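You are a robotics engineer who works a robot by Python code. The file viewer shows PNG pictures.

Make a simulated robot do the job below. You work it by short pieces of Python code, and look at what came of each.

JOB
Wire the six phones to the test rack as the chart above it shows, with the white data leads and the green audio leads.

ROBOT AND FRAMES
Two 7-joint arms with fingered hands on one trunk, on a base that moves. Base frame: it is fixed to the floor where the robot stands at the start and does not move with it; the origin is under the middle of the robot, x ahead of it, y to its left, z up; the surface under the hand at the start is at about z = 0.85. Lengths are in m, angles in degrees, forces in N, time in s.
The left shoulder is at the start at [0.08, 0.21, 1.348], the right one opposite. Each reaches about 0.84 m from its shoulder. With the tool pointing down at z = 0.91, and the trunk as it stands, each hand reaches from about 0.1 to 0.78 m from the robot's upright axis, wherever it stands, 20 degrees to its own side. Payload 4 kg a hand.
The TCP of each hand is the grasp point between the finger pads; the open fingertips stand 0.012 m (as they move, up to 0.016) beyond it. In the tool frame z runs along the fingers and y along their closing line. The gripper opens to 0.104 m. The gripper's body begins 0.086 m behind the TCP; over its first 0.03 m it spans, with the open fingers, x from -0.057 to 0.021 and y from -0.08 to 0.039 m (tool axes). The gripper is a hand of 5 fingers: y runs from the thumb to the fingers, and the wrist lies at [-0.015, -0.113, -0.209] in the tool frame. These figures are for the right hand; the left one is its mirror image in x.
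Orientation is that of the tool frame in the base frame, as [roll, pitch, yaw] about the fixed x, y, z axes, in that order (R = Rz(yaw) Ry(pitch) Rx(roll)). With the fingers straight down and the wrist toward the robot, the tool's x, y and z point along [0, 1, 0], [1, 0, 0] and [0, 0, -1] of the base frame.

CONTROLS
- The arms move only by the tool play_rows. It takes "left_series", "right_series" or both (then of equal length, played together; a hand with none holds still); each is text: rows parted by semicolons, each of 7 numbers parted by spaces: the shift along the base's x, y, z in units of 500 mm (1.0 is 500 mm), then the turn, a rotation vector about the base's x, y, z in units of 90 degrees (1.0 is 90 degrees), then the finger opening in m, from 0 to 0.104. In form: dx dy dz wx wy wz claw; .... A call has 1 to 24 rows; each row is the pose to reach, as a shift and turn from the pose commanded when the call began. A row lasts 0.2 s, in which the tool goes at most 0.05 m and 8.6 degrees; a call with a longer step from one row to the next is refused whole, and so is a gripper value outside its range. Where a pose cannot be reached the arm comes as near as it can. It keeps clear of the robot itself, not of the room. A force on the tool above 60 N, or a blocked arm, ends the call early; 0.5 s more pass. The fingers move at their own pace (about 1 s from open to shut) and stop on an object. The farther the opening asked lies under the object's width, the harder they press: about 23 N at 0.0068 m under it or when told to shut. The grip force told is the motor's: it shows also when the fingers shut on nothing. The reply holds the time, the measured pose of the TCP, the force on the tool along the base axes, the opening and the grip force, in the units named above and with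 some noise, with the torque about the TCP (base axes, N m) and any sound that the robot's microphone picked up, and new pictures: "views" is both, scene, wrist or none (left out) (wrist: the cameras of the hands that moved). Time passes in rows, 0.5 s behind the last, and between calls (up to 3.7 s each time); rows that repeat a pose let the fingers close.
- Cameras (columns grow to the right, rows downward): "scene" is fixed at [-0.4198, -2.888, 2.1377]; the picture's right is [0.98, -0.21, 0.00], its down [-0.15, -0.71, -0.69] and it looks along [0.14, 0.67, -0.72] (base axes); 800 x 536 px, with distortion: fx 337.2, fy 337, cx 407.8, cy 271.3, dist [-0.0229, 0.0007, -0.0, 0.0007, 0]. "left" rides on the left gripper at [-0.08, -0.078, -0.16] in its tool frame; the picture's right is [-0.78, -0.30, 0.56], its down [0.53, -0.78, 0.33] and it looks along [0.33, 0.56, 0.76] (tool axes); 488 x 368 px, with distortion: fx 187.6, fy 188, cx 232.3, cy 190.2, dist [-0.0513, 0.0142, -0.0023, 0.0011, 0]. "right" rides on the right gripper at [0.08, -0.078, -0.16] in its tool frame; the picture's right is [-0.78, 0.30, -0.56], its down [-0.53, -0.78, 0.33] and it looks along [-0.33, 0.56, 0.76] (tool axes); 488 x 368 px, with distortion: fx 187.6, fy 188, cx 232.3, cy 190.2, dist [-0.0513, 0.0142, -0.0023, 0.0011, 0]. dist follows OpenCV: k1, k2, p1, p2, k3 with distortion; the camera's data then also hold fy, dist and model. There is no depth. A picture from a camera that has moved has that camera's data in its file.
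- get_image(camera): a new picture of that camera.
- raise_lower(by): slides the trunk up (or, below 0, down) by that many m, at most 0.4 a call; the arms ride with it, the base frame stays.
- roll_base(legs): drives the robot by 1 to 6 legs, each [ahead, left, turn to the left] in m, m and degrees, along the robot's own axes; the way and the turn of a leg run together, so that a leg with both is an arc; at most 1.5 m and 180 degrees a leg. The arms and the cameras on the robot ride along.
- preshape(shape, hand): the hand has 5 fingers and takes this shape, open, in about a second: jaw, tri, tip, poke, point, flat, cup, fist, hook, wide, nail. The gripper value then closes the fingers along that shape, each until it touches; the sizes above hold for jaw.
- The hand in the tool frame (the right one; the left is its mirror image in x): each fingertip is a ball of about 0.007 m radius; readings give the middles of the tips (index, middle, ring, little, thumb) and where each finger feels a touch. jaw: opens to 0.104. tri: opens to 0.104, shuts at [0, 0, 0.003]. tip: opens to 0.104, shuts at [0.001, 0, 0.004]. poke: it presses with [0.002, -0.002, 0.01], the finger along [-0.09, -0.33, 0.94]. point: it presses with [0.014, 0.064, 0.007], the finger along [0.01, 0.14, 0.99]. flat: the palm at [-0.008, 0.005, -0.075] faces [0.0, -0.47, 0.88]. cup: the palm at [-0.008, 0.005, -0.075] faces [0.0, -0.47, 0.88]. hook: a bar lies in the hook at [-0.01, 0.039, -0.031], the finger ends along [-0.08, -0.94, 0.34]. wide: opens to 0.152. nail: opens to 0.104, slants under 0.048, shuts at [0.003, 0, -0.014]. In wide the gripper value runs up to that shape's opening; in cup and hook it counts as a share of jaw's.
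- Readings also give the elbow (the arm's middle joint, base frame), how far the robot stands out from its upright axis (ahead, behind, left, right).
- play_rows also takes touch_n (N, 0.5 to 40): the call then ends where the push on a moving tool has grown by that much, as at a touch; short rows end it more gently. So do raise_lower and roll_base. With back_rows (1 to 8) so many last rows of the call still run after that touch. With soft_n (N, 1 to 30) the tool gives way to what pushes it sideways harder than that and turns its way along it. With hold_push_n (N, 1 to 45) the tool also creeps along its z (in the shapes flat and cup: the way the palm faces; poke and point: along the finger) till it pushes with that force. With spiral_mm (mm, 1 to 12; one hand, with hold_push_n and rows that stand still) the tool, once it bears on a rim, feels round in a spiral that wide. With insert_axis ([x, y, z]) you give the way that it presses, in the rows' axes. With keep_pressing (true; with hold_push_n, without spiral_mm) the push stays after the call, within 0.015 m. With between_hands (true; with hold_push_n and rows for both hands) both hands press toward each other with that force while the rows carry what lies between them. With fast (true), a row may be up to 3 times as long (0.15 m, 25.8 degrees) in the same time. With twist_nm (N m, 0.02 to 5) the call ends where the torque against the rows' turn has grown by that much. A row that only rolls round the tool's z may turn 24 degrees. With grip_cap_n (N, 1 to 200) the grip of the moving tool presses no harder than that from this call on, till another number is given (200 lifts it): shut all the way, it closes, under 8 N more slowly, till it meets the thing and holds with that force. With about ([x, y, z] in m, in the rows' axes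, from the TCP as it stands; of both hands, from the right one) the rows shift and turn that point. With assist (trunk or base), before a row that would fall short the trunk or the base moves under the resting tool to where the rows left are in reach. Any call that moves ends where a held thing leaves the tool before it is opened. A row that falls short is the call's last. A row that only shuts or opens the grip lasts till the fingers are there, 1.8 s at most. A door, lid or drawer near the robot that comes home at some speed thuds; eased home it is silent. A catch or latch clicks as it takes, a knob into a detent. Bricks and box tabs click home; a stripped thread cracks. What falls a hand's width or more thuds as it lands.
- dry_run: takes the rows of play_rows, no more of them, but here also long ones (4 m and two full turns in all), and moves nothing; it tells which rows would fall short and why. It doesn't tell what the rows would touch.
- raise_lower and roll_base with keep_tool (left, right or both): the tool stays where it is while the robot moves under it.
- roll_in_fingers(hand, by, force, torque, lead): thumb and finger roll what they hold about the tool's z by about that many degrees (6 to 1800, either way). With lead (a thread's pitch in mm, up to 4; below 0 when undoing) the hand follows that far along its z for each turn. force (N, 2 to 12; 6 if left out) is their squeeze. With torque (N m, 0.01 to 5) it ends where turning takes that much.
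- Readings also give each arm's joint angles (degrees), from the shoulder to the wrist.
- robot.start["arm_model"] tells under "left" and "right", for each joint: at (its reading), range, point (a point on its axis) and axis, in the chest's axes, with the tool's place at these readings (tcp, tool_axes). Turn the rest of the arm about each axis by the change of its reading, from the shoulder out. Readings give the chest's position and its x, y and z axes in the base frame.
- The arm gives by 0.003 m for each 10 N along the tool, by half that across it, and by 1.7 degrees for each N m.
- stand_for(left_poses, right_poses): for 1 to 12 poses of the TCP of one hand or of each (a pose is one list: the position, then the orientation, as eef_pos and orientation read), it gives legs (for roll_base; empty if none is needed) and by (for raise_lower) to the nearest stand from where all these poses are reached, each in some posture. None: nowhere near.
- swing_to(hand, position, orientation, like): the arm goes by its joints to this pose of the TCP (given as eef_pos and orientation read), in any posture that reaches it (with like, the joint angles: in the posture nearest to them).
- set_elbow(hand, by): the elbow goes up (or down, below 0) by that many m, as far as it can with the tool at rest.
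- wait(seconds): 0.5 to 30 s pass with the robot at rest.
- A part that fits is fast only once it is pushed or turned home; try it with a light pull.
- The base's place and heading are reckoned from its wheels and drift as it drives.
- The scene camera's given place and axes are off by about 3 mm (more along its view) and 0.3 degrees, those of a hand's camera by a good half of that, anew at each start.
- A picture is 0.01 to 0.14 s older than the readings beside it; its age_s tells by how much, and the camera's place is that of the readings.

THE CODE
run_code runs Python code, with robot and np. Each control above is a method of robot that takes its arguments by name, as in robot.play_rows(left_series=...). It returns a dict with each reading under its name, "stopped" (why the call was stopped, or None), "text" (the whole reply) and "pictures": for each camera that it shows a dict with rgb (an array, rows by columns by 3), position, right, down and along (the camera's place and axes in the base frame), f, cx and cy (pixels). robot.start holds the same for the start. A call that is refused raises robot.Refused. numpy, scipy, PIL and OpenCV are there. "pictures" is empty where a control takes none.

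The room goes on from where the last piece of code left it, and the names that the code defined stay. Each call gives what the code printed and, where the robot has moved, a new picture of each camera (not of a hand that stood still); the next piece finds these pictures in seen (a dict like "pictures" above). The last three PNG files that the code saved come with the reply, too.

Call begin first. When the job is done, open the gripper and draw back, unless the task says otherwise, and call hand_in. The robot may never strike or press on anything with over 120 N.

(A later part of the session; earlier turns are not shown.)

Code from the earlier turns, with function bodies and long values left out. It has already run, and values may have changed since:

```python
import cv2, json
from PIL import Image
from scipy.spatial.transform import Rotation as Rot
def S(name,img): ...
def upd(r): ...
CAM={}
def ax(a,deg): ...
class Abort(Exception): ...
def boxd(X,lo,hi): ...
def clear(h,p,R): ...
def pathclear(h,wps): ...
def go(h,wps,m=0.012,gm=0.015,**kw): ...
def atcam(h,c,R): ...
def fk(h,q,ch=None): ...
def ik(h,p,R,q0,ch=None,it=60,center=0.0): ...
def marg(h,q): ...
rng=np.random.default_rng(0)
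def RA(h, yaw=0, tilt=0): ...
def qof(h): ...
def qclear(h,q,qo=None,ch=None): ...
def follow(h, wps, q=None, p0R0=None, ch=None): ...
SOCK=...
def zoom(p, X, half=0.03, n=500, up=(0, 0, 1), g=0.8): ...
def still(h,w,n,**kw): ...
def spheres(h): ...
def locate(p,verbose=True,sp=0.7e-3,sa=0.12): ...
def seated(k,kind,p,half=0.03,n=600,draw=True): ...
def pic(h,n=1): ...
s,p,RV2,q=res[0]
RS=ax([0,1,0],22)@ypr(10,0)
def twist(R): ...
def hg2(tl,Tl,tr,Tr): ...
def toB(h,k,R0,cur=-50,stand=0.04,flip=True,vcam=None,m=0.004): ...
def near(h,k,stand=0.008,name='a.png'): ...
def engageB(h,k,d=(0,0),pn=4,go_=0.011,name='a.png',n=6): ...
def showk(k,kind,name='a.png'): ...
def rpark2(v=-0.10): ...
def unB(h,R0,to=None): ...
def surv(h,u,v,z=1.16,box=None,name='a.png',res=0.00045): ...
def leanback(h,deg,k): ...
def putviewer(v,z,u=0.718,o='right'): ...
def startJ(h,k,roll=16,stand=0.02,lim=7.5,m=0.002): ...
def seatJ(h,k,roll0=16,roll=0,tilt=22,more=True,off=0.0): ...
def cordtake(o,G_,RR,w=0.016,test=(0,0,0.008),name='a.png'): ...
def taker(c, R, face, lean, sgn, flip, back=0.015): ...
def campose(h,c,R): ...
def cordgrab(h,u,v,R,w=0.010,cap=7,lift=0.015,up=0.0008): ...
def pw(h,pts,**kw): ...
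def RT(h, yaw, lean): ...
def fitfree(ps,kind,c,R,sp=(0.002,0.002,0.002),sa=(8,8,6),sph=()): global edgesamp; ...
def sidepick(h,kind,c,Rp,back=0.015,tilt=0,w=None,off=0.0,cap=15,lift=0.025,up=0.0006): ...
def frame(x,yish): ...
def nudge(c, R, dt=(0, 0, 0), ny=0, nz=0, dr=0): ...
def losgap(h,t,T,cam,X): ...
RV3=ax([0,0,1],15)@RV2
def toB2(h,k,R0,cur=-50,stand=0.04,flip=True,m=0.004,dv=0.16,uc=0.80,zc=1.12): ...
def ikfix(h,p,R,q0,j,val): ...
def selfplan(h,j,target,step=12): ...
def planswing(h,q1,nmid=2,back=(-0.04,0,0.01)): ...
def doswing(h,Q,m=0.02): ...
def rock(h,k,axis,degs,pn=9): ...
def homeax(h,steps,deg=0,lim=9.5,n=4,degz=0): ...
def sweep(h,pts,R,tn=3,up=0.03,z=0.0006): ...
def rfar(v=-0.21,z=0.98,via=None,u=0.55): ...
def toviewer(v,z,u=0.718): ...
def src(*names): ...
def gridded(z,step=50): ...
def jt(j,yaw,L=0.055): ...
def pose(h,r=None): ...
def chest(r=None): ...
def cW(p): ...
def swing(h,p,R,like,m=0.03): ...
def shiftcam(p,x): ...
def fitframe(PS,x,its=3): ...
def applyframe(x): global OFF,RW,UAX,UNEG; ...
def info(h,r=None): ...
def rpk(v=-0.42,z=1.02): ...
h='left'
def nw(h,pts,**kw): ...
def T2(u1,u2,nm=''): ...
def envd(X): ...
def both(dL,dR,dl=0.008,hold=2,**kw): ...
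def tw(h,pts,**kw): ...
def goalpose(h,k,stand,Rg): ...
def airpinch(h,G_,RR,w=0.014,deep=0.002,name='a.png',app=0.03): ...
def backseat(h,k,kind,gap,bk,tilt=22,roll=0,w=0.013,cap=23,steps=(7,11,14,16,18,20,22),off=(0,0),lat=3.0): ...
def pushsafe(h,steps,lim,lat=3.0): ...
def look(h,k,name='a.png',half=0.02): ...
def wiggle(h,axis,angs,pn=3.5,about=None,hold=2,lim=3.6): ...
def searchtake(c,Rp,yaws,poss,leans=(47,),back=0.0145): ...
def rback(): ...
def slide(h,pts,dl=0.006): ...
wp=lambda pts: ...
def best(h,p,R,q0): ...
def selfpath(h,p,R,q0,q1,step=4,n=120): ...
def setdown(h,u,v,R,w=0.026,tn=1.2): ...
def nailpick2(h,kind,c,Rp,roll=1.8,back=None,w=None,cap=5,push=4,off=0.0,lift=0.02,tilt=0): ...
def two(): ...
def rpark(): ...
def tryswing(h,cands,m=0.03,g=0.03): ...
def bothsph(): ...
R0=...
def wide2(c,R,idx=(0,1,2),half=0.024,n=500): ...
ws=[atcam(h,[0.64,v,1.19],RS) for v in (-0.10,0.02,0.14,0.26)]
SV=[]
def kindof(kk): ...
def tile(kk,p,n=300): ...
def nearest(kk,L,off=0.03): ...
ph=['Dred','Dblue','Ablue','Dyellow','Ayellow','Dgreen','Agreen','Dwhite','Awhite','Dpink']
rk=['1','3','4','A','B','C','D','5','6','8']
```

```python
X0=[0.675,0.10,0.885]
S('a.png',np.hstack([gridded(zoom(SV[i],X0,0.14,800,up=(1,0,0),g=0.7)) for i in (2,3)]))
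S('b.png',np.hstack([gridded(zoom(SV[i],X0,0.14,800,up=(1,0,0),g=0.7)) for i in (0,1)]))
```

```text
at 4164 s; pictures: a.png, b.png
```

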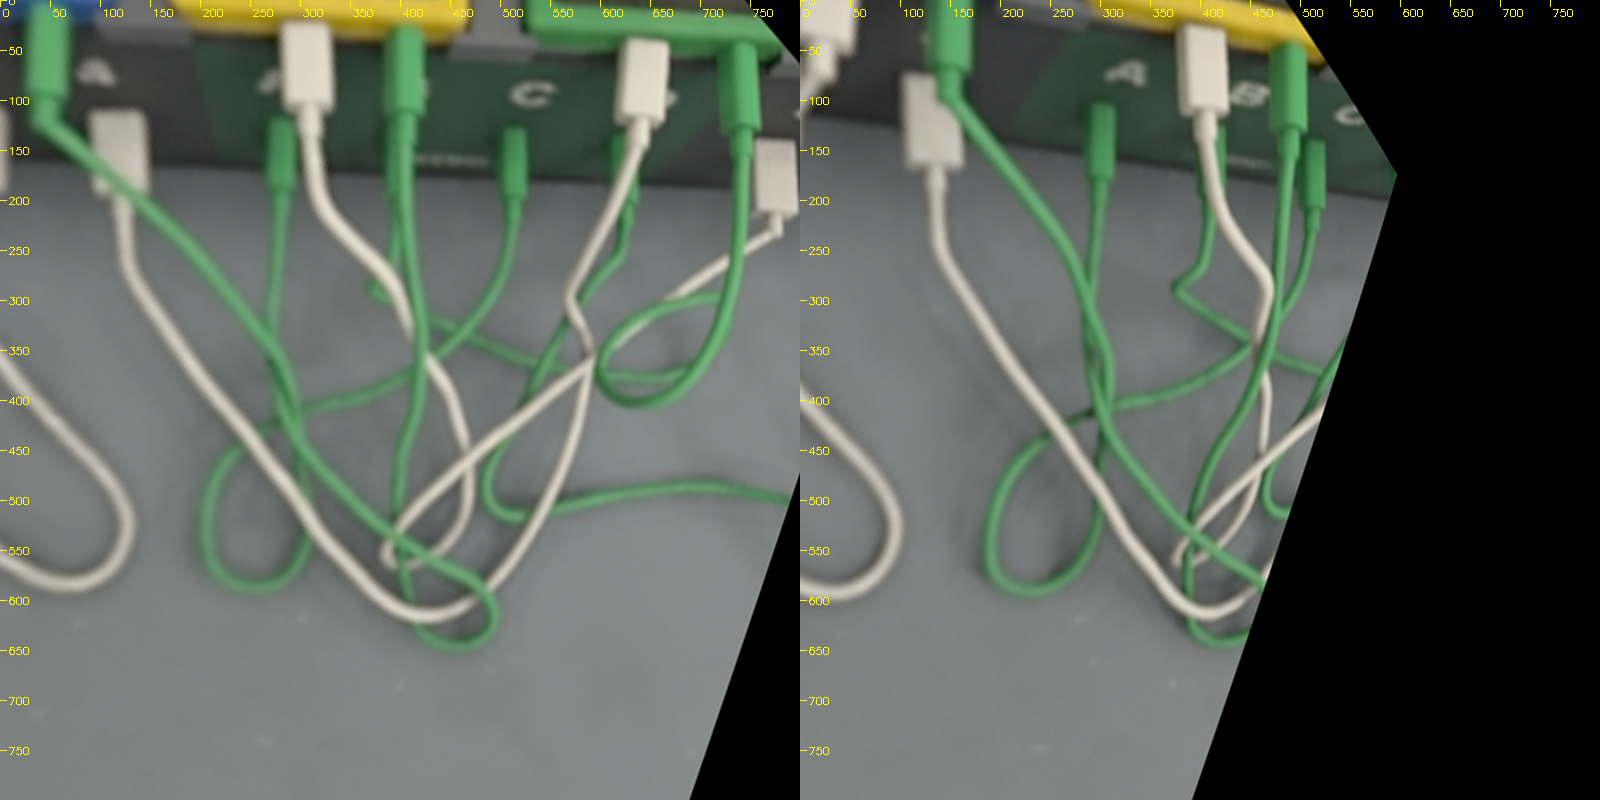

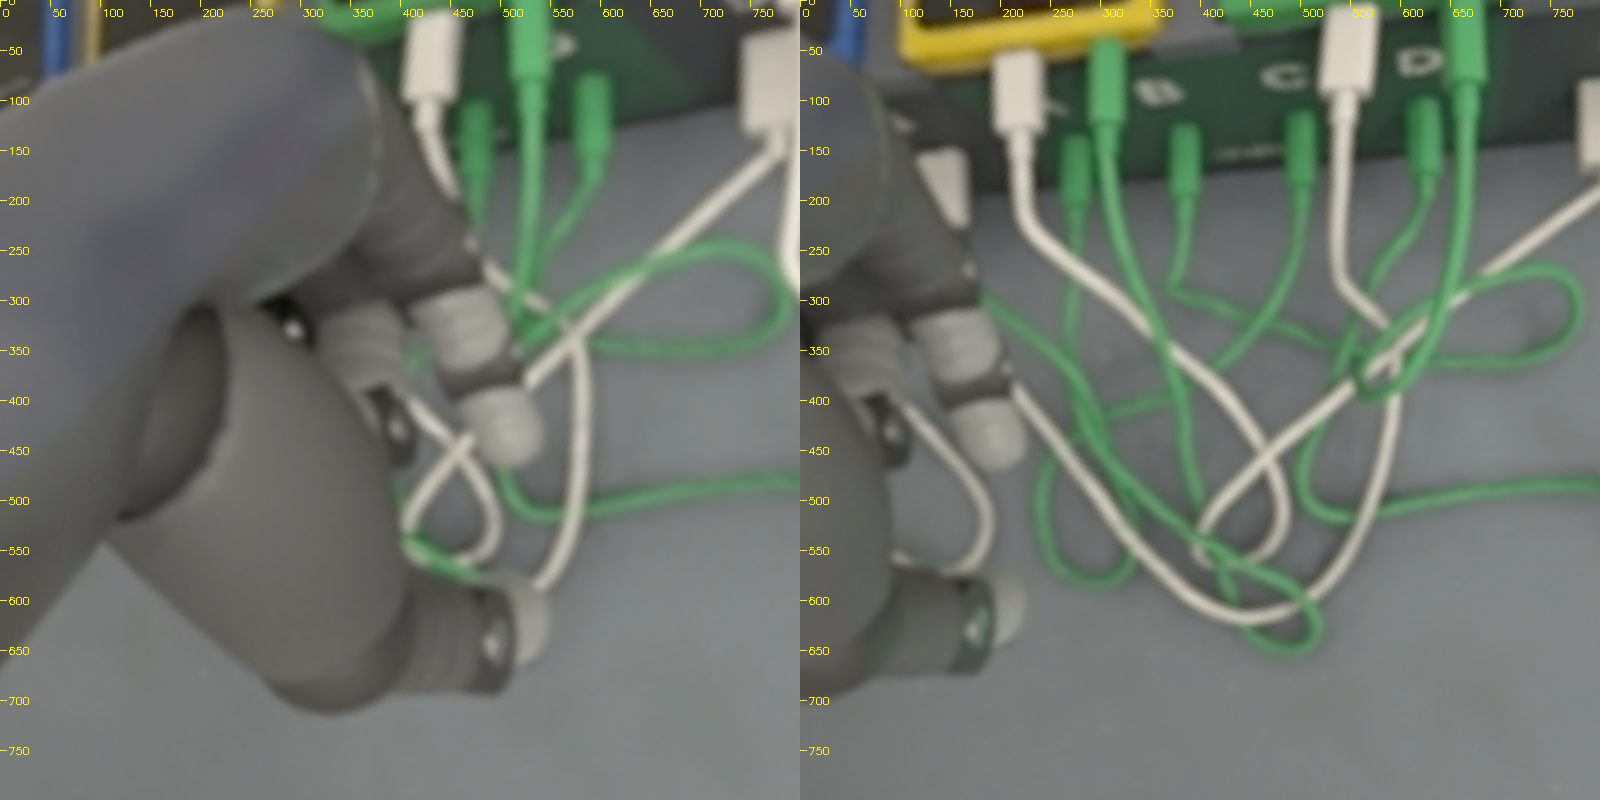

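```python
z1=zoom(SV[1],X0,0.14,800,up=(1,0,0)); z2=zoom(SV[3],X0,0.14,800,up=(1,0,0))
Xa=T2((270,365),(286,295),'upper crossing'); Xb=T2((295,450),(302,415),'lower crossing')
XT=(Xa+Xb)/2
print(CAM['left'])
def viewsearch(hh,XT,dirs,dist=0.19,n=400):
    out={}
    cp,Rcam=CAM[hh]  # Rcam rows: right, down, along in tool frame
    for nm,d in dirs.items():
        d=np.array(d,float); d/=np.linalg.norm(d); pc=XT+d*dist; best_=[]
        for i in range(n):
            px=rng.uniform(-0.75,0.85); py=rng.uniform(-0.6,0.6)
            if (px<0.2 and py>-0.35) if hh=='left' else (px>-0.2 and py>-0.35): continue
            r=Rcam.T@np.array([px,py,1.]); r/=np.linalg.norm(r)
            Ra=Rot.align_vectors([-d],[r])[0].as_matrix(); T=ax(-d,rng.uniform(-180,180))@Ra; t=pc-T@cp
            cs,rs=spheres(hh); Xs=t+cs@T.T
            cordgap=(boxd(Xs,[0.55,-0.2,0.8],[0.77,0.36,0.975])-rs).min()
            cl_=clear(hh,t,T)[0]
            if cl_<0.03 or cordgap<0.008: continue
            q,e,_=ik(hh,t,T,qof(hh),it=40)
            if e>1e-3 or marg(hh,q)<8: continue
            qc=qclear(hh,q)
            if qc[0]<0.03 or qc[1]<0.04: continue
            best_.append((np.abs(q-qof(hh)).max()+60*np.hypot(px,py),t,T,q,px,py,cordgap,qc))
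        best_.sort(key=lambda x:x[0]); out[nm]=best_[:3]
        print(nm,len(best_),[(x[1].round(2).tolist(),x[3].round(0).tolist(),round(x[4],2),round(x[5],2),round(x[6],3)) for x in best_[:1]])
    return out
VW=viewsearch(h,XT,{'top':(-0.2,0,1),'left':(-0.1,0.8,0.7),'right':(-0.1,-0.8,0.7),'front':(-1,0,0.7),'frontleft':(-0.6,0.7,0.6)},n=900)
```

```text
upper crossing [696.6 145.4 897.2] h 46.9 [9.3, 9.3]
lower crossing [662.9 137.4 890. ] h 39.7 [5.1, 5.1]
(array([-0.0782, -0.0765, -0.1578]), array([[-0.775 , -0.2964,  0.5582],
       [ 0.5347, -0.7784,  0.329 ],
       [ 0.337 ,  0.5534,  0.7617]]))
top 0 []
left 0 []
right 16 [([0.67, 0.19, 1.01], [58.0, 65.0, -90.0, 80.0, 4.0, -97.0, 12.0], 0.58, -0.3, np.float64(0.015))]
front 19 [([0.71, 0.19, 1.01], [97.0, 54.0, -95.0, 96.0, 25.0, -27.0, -79.0], 0.25, -0.54, np.float64(0.012))]
frontleft 0 []
at 4164 s; pictures: none, as the robot has not moved
```

```python
TV=[]
try:
    for nm in ('right','front'):
        _,t,T,q,*_=VW[nm][0]; p0,T0=pose(h)
        w=[(p0+[0,-0.03,0.04],T0),(t+[0,0,0.05],T),(t,T)]
        qq,mm=follow(h,w); print(nm,qq.round(0),mm,np.round(qclear(h,qq),3),pathclear(h,w))
        go(h,w,m=0.02,gm=0.03,chunk=6,hold=3,dl=0.025); info(h)
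        TV.append(locate(pic(h,6)))
except Abort as e: print('ABORT',e)
S('a.png',np.hstack([gridded(zoom(p,XT,0.075,800,g=0.7)) for p in TV]))
```

```text
right [ 58.  67. -92.  80.   7. -97.  14.] 13.861390997784994 [0.057 0.368] ((np.float64(0.057), np.int64(2), 'rack'), np.float64(0.368))
left p [0.6653 0.1903 1.0063] x [0.05 0.46 0.89] z [-0.44  0.81 -0.4 ] F [ 0.1 -0.3  0.3] w 0.0225 g 0.0 
   q [57.9, 67.2, -92.9, 80.5, 6.8, -97.9, 14.5] elb [0.391 0.131 1.154] stop None
locate left 2 0 shift [ 0.1  -1.29 -0.01] rot [ 0.04 -0.08  0.01] med 0.51
front [  90.   79. -115.   96.   -9.  -23.  -18.] 9.928658570668318 [0.045 0.405] ((np.float64(0.045), np.int64(0), 'rack'), np.float64(0.341))
left p [0.7107 0.1866 1.0106] x [ 0.45 -0.28  0.85] z [ 0.68  0.73 -0.12] F [ 0.3  0.8 -0.8] w 0.0225 g 0.0 
   q [89.8, 79.2, -115.8, 96.7, -10.0, -23.6, -16.3] elb [0.243 0.183 1.221] stop None
locate left 5 0 shift [-0.47  0.1  -0.08] rot [ 0.11 -0.08 -0.03] med 0.26
at 4174 s; pictures: scene, left, a.png
```

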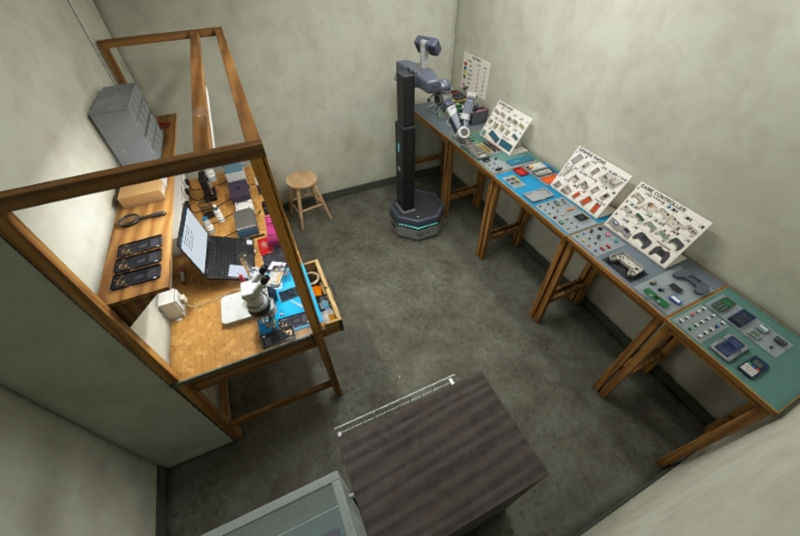

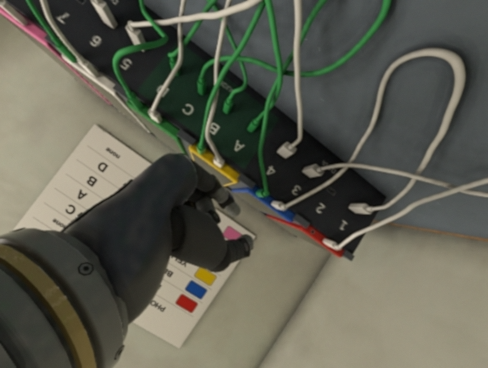

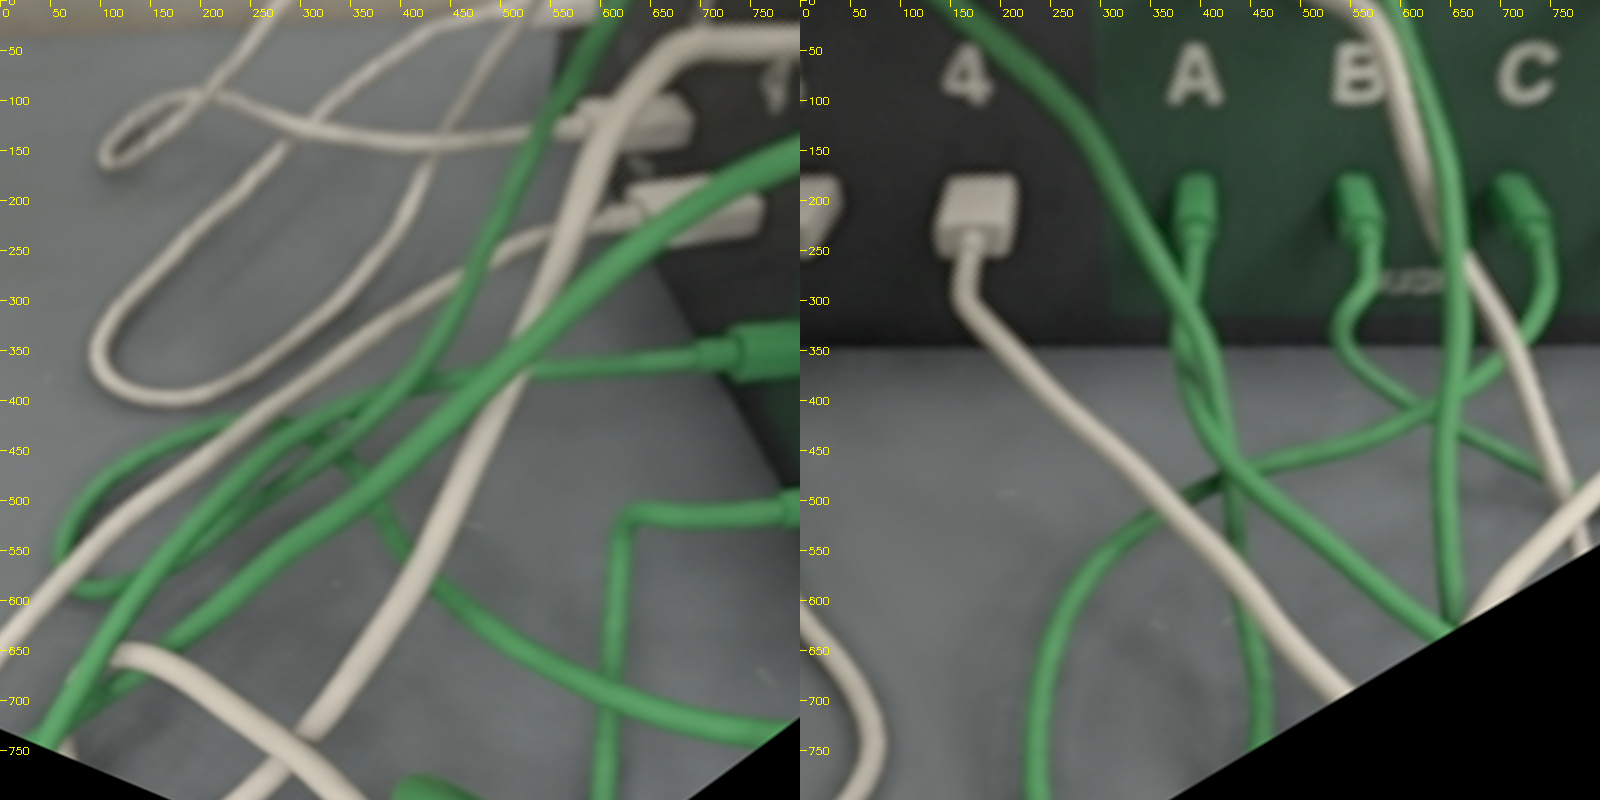

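```python
Xt=np.array([0.683,0.141,0.892])
S('a.png',np.hstack([zoom(p,Xt,0.035,700,g=0.7)['rgb'] for p in TV]))
try:
    p0,T0=pose(h)
    Rc_=ax([0,0,1],-60)@ax([1,0,0],0)@RA(h,0,0)
    w=[(p0+[-0.03,-0.02,0.08],T0),(np.array([0.60,0.10,1.14]),RA(h,-80,0))]
    qq,mm=follow(h,w); print(qq.round(0),mm,np.round(qclear(h,qq),3),pathclear(h,w))
    go(h,w,m=0.02,gm=0.03,chunk=6,hold=2,dl=0.025); info(h)
    a=pic(h,4)
    S('b.png',np.array(Image.fromarray(a['rgb']).resize((1220,920),Image.LANCZOS)))
except Abort as e: print('ABORT',e)
```

```text
[100. 109. -86. 108.  95. -53.  24.] 7.266090003756062 [0.215 0.406] ((np.float64(0.06), np.int64(0), 'rack'), np.float64(0.406))
left p [0.5989 0.1001 1.1404] x [-0.18  0.98 -0.  ] z [ 0. -0. -1.] F [-0.3 -0.  -1. ] w 0.0225 g 0.1 
   q [98.2, 97.3, -78.0, 108.6, 86.0, -64.6, 25.0] elb [0.195 0.179 1.304] stop None
at 4181 s; pictures: scene, left, a.png, b.png
```

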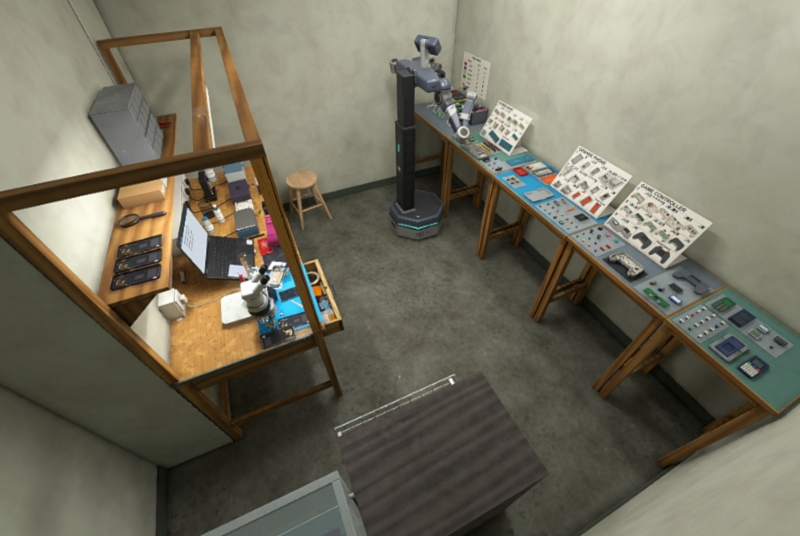

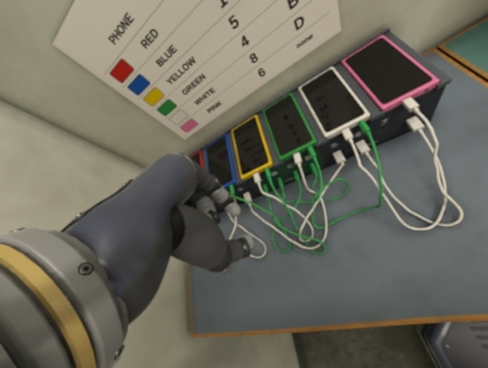

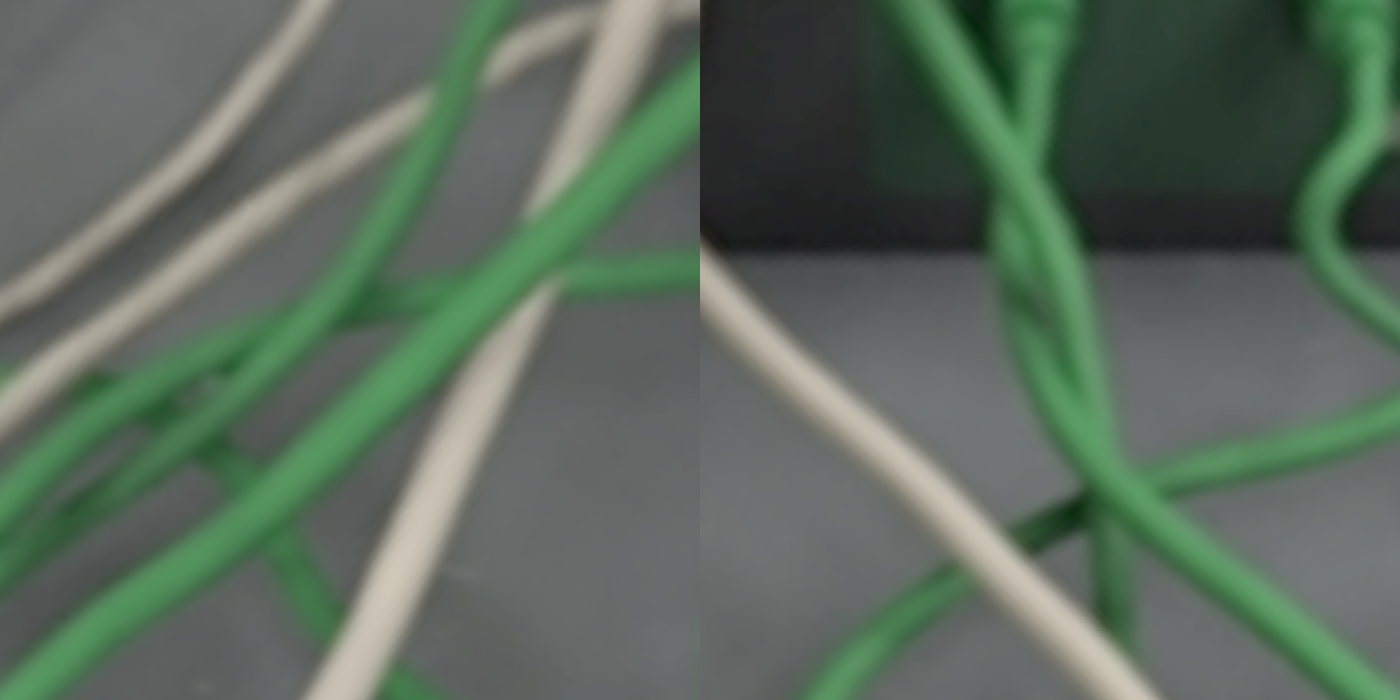

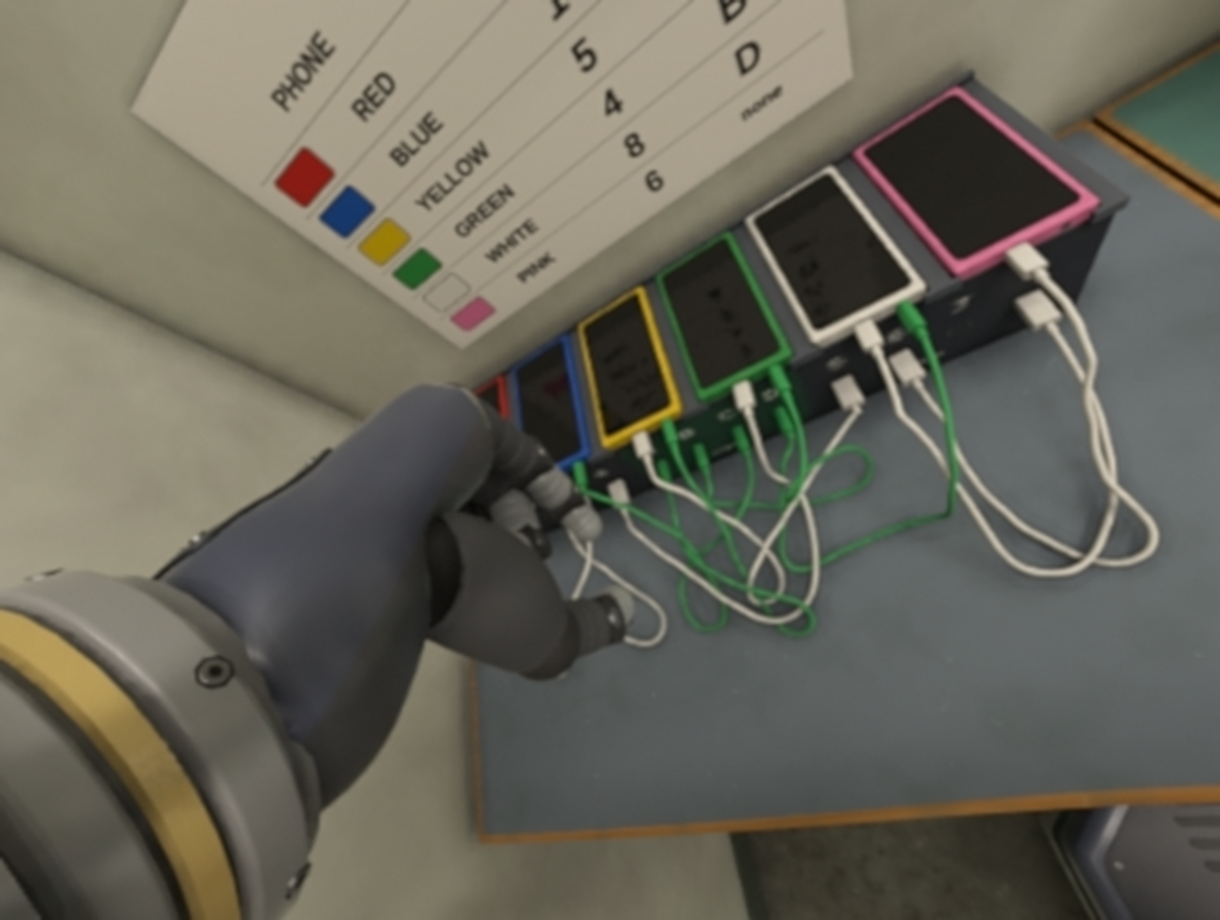

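```python
still('left',0.08,4); still('right',0.08,4)
r=upd(robot.roll_base(legs=[[-0.15,0,0]])); print(r['stopped']); 
robot.wait(seconds=3)
a=pic('left',3); b=pic('right',3); info('left'); info('right')
S('b.png',np.hstack([np.array(Image.fromarray(x['rgb']).resize((976,736),Image.LANCZOS)) for x in (a,b)]))
```

```text
None
left p [0.449  0.1005 1.1401] x [-0.17  0.99  0.  ] z [ 0.  0. -1.] F [-0.5  0.1 -0.7] w 0.0816 g 0.0 
   q [98.2, 97.8, -78.6, 108.7, 86.1, -63.9, 25.3] elb [0.048 0.182 1.311] stop None
right p [ 0.3971 -0.4394  1.0998] x [-0.14  0.81  0.57] z [-0.1   0.56 -0.82] F [-0.4  0.1  0.1] w 0.0798 g 0.1 
   q [75.2, 52.2, -73.5, 130.5, 71.4, -75.8, 44.7] elb [ 0.139 -0.764  1.084] stop None
at 4189 s; pictures: scene, right, left, b.png
```

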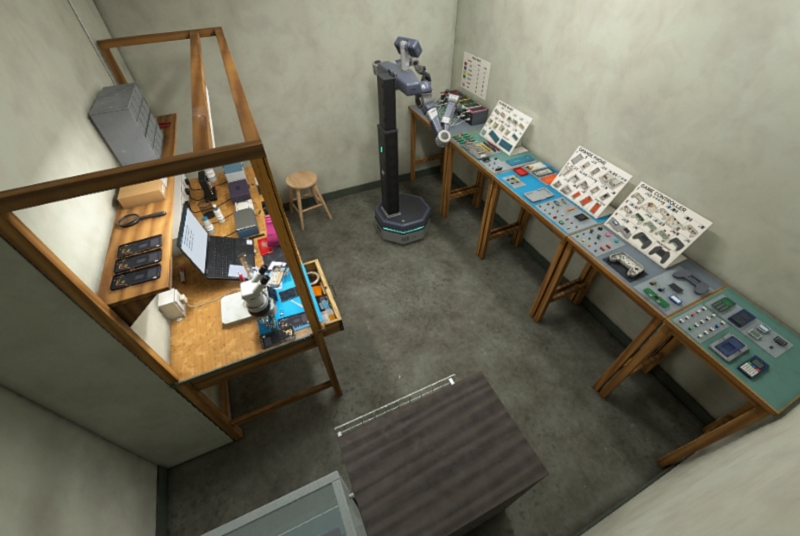

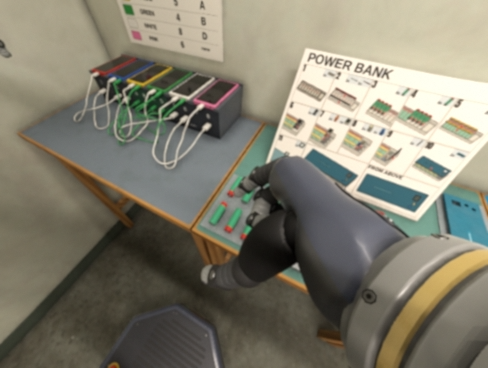

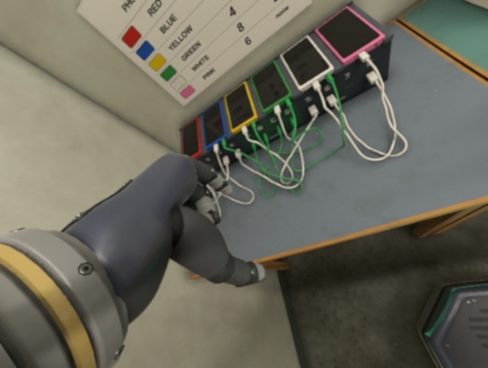

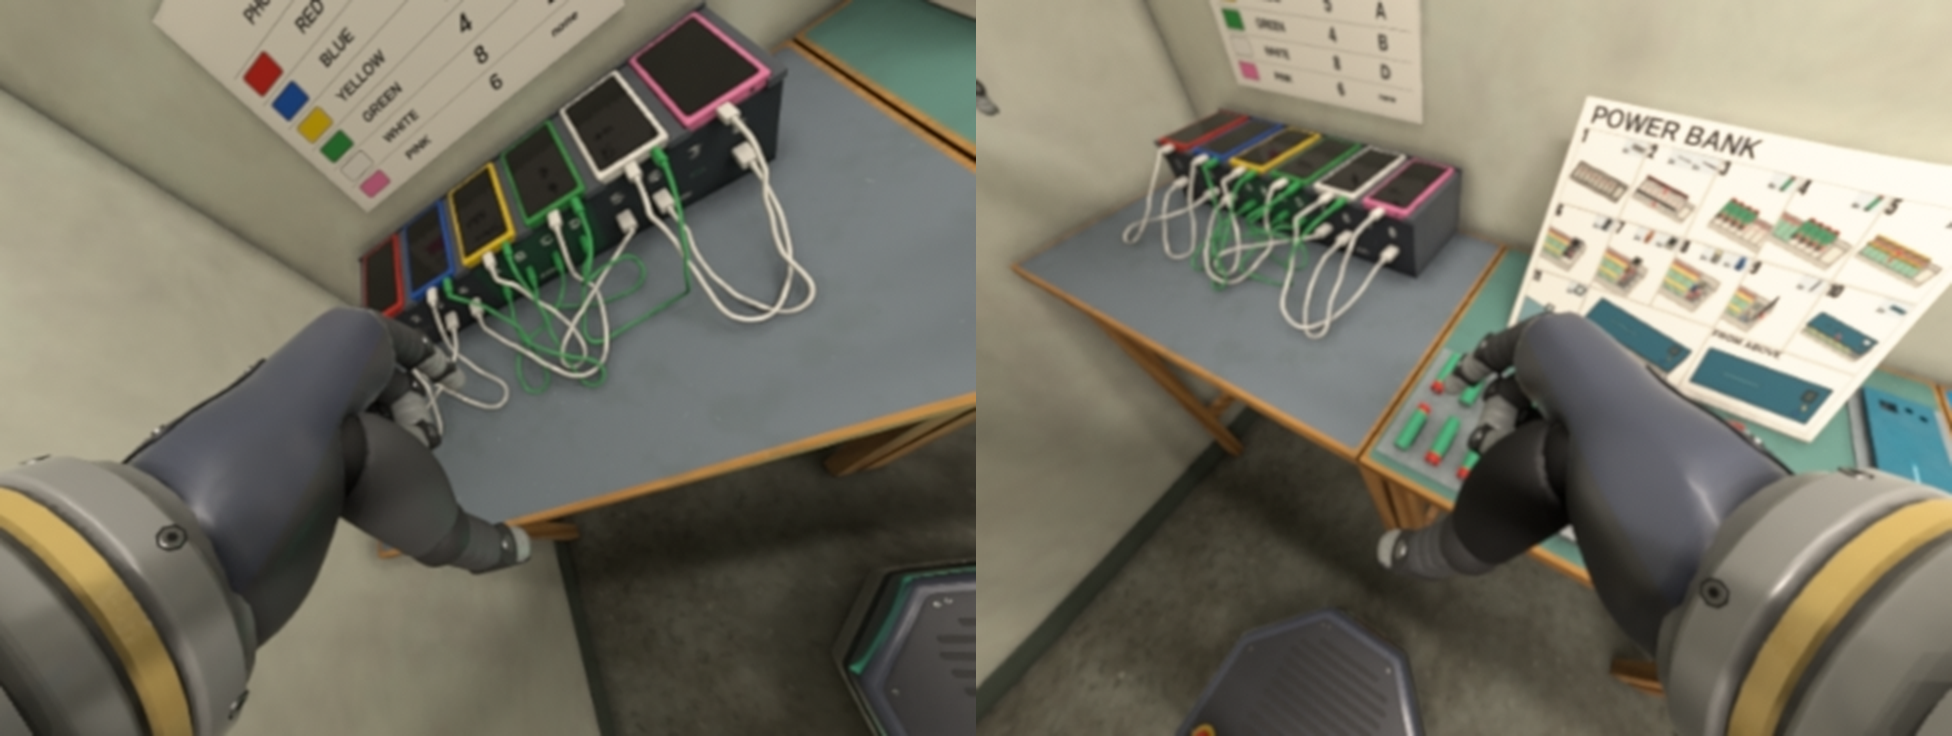

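Request:
hand_in()

```text
Handed in.
```

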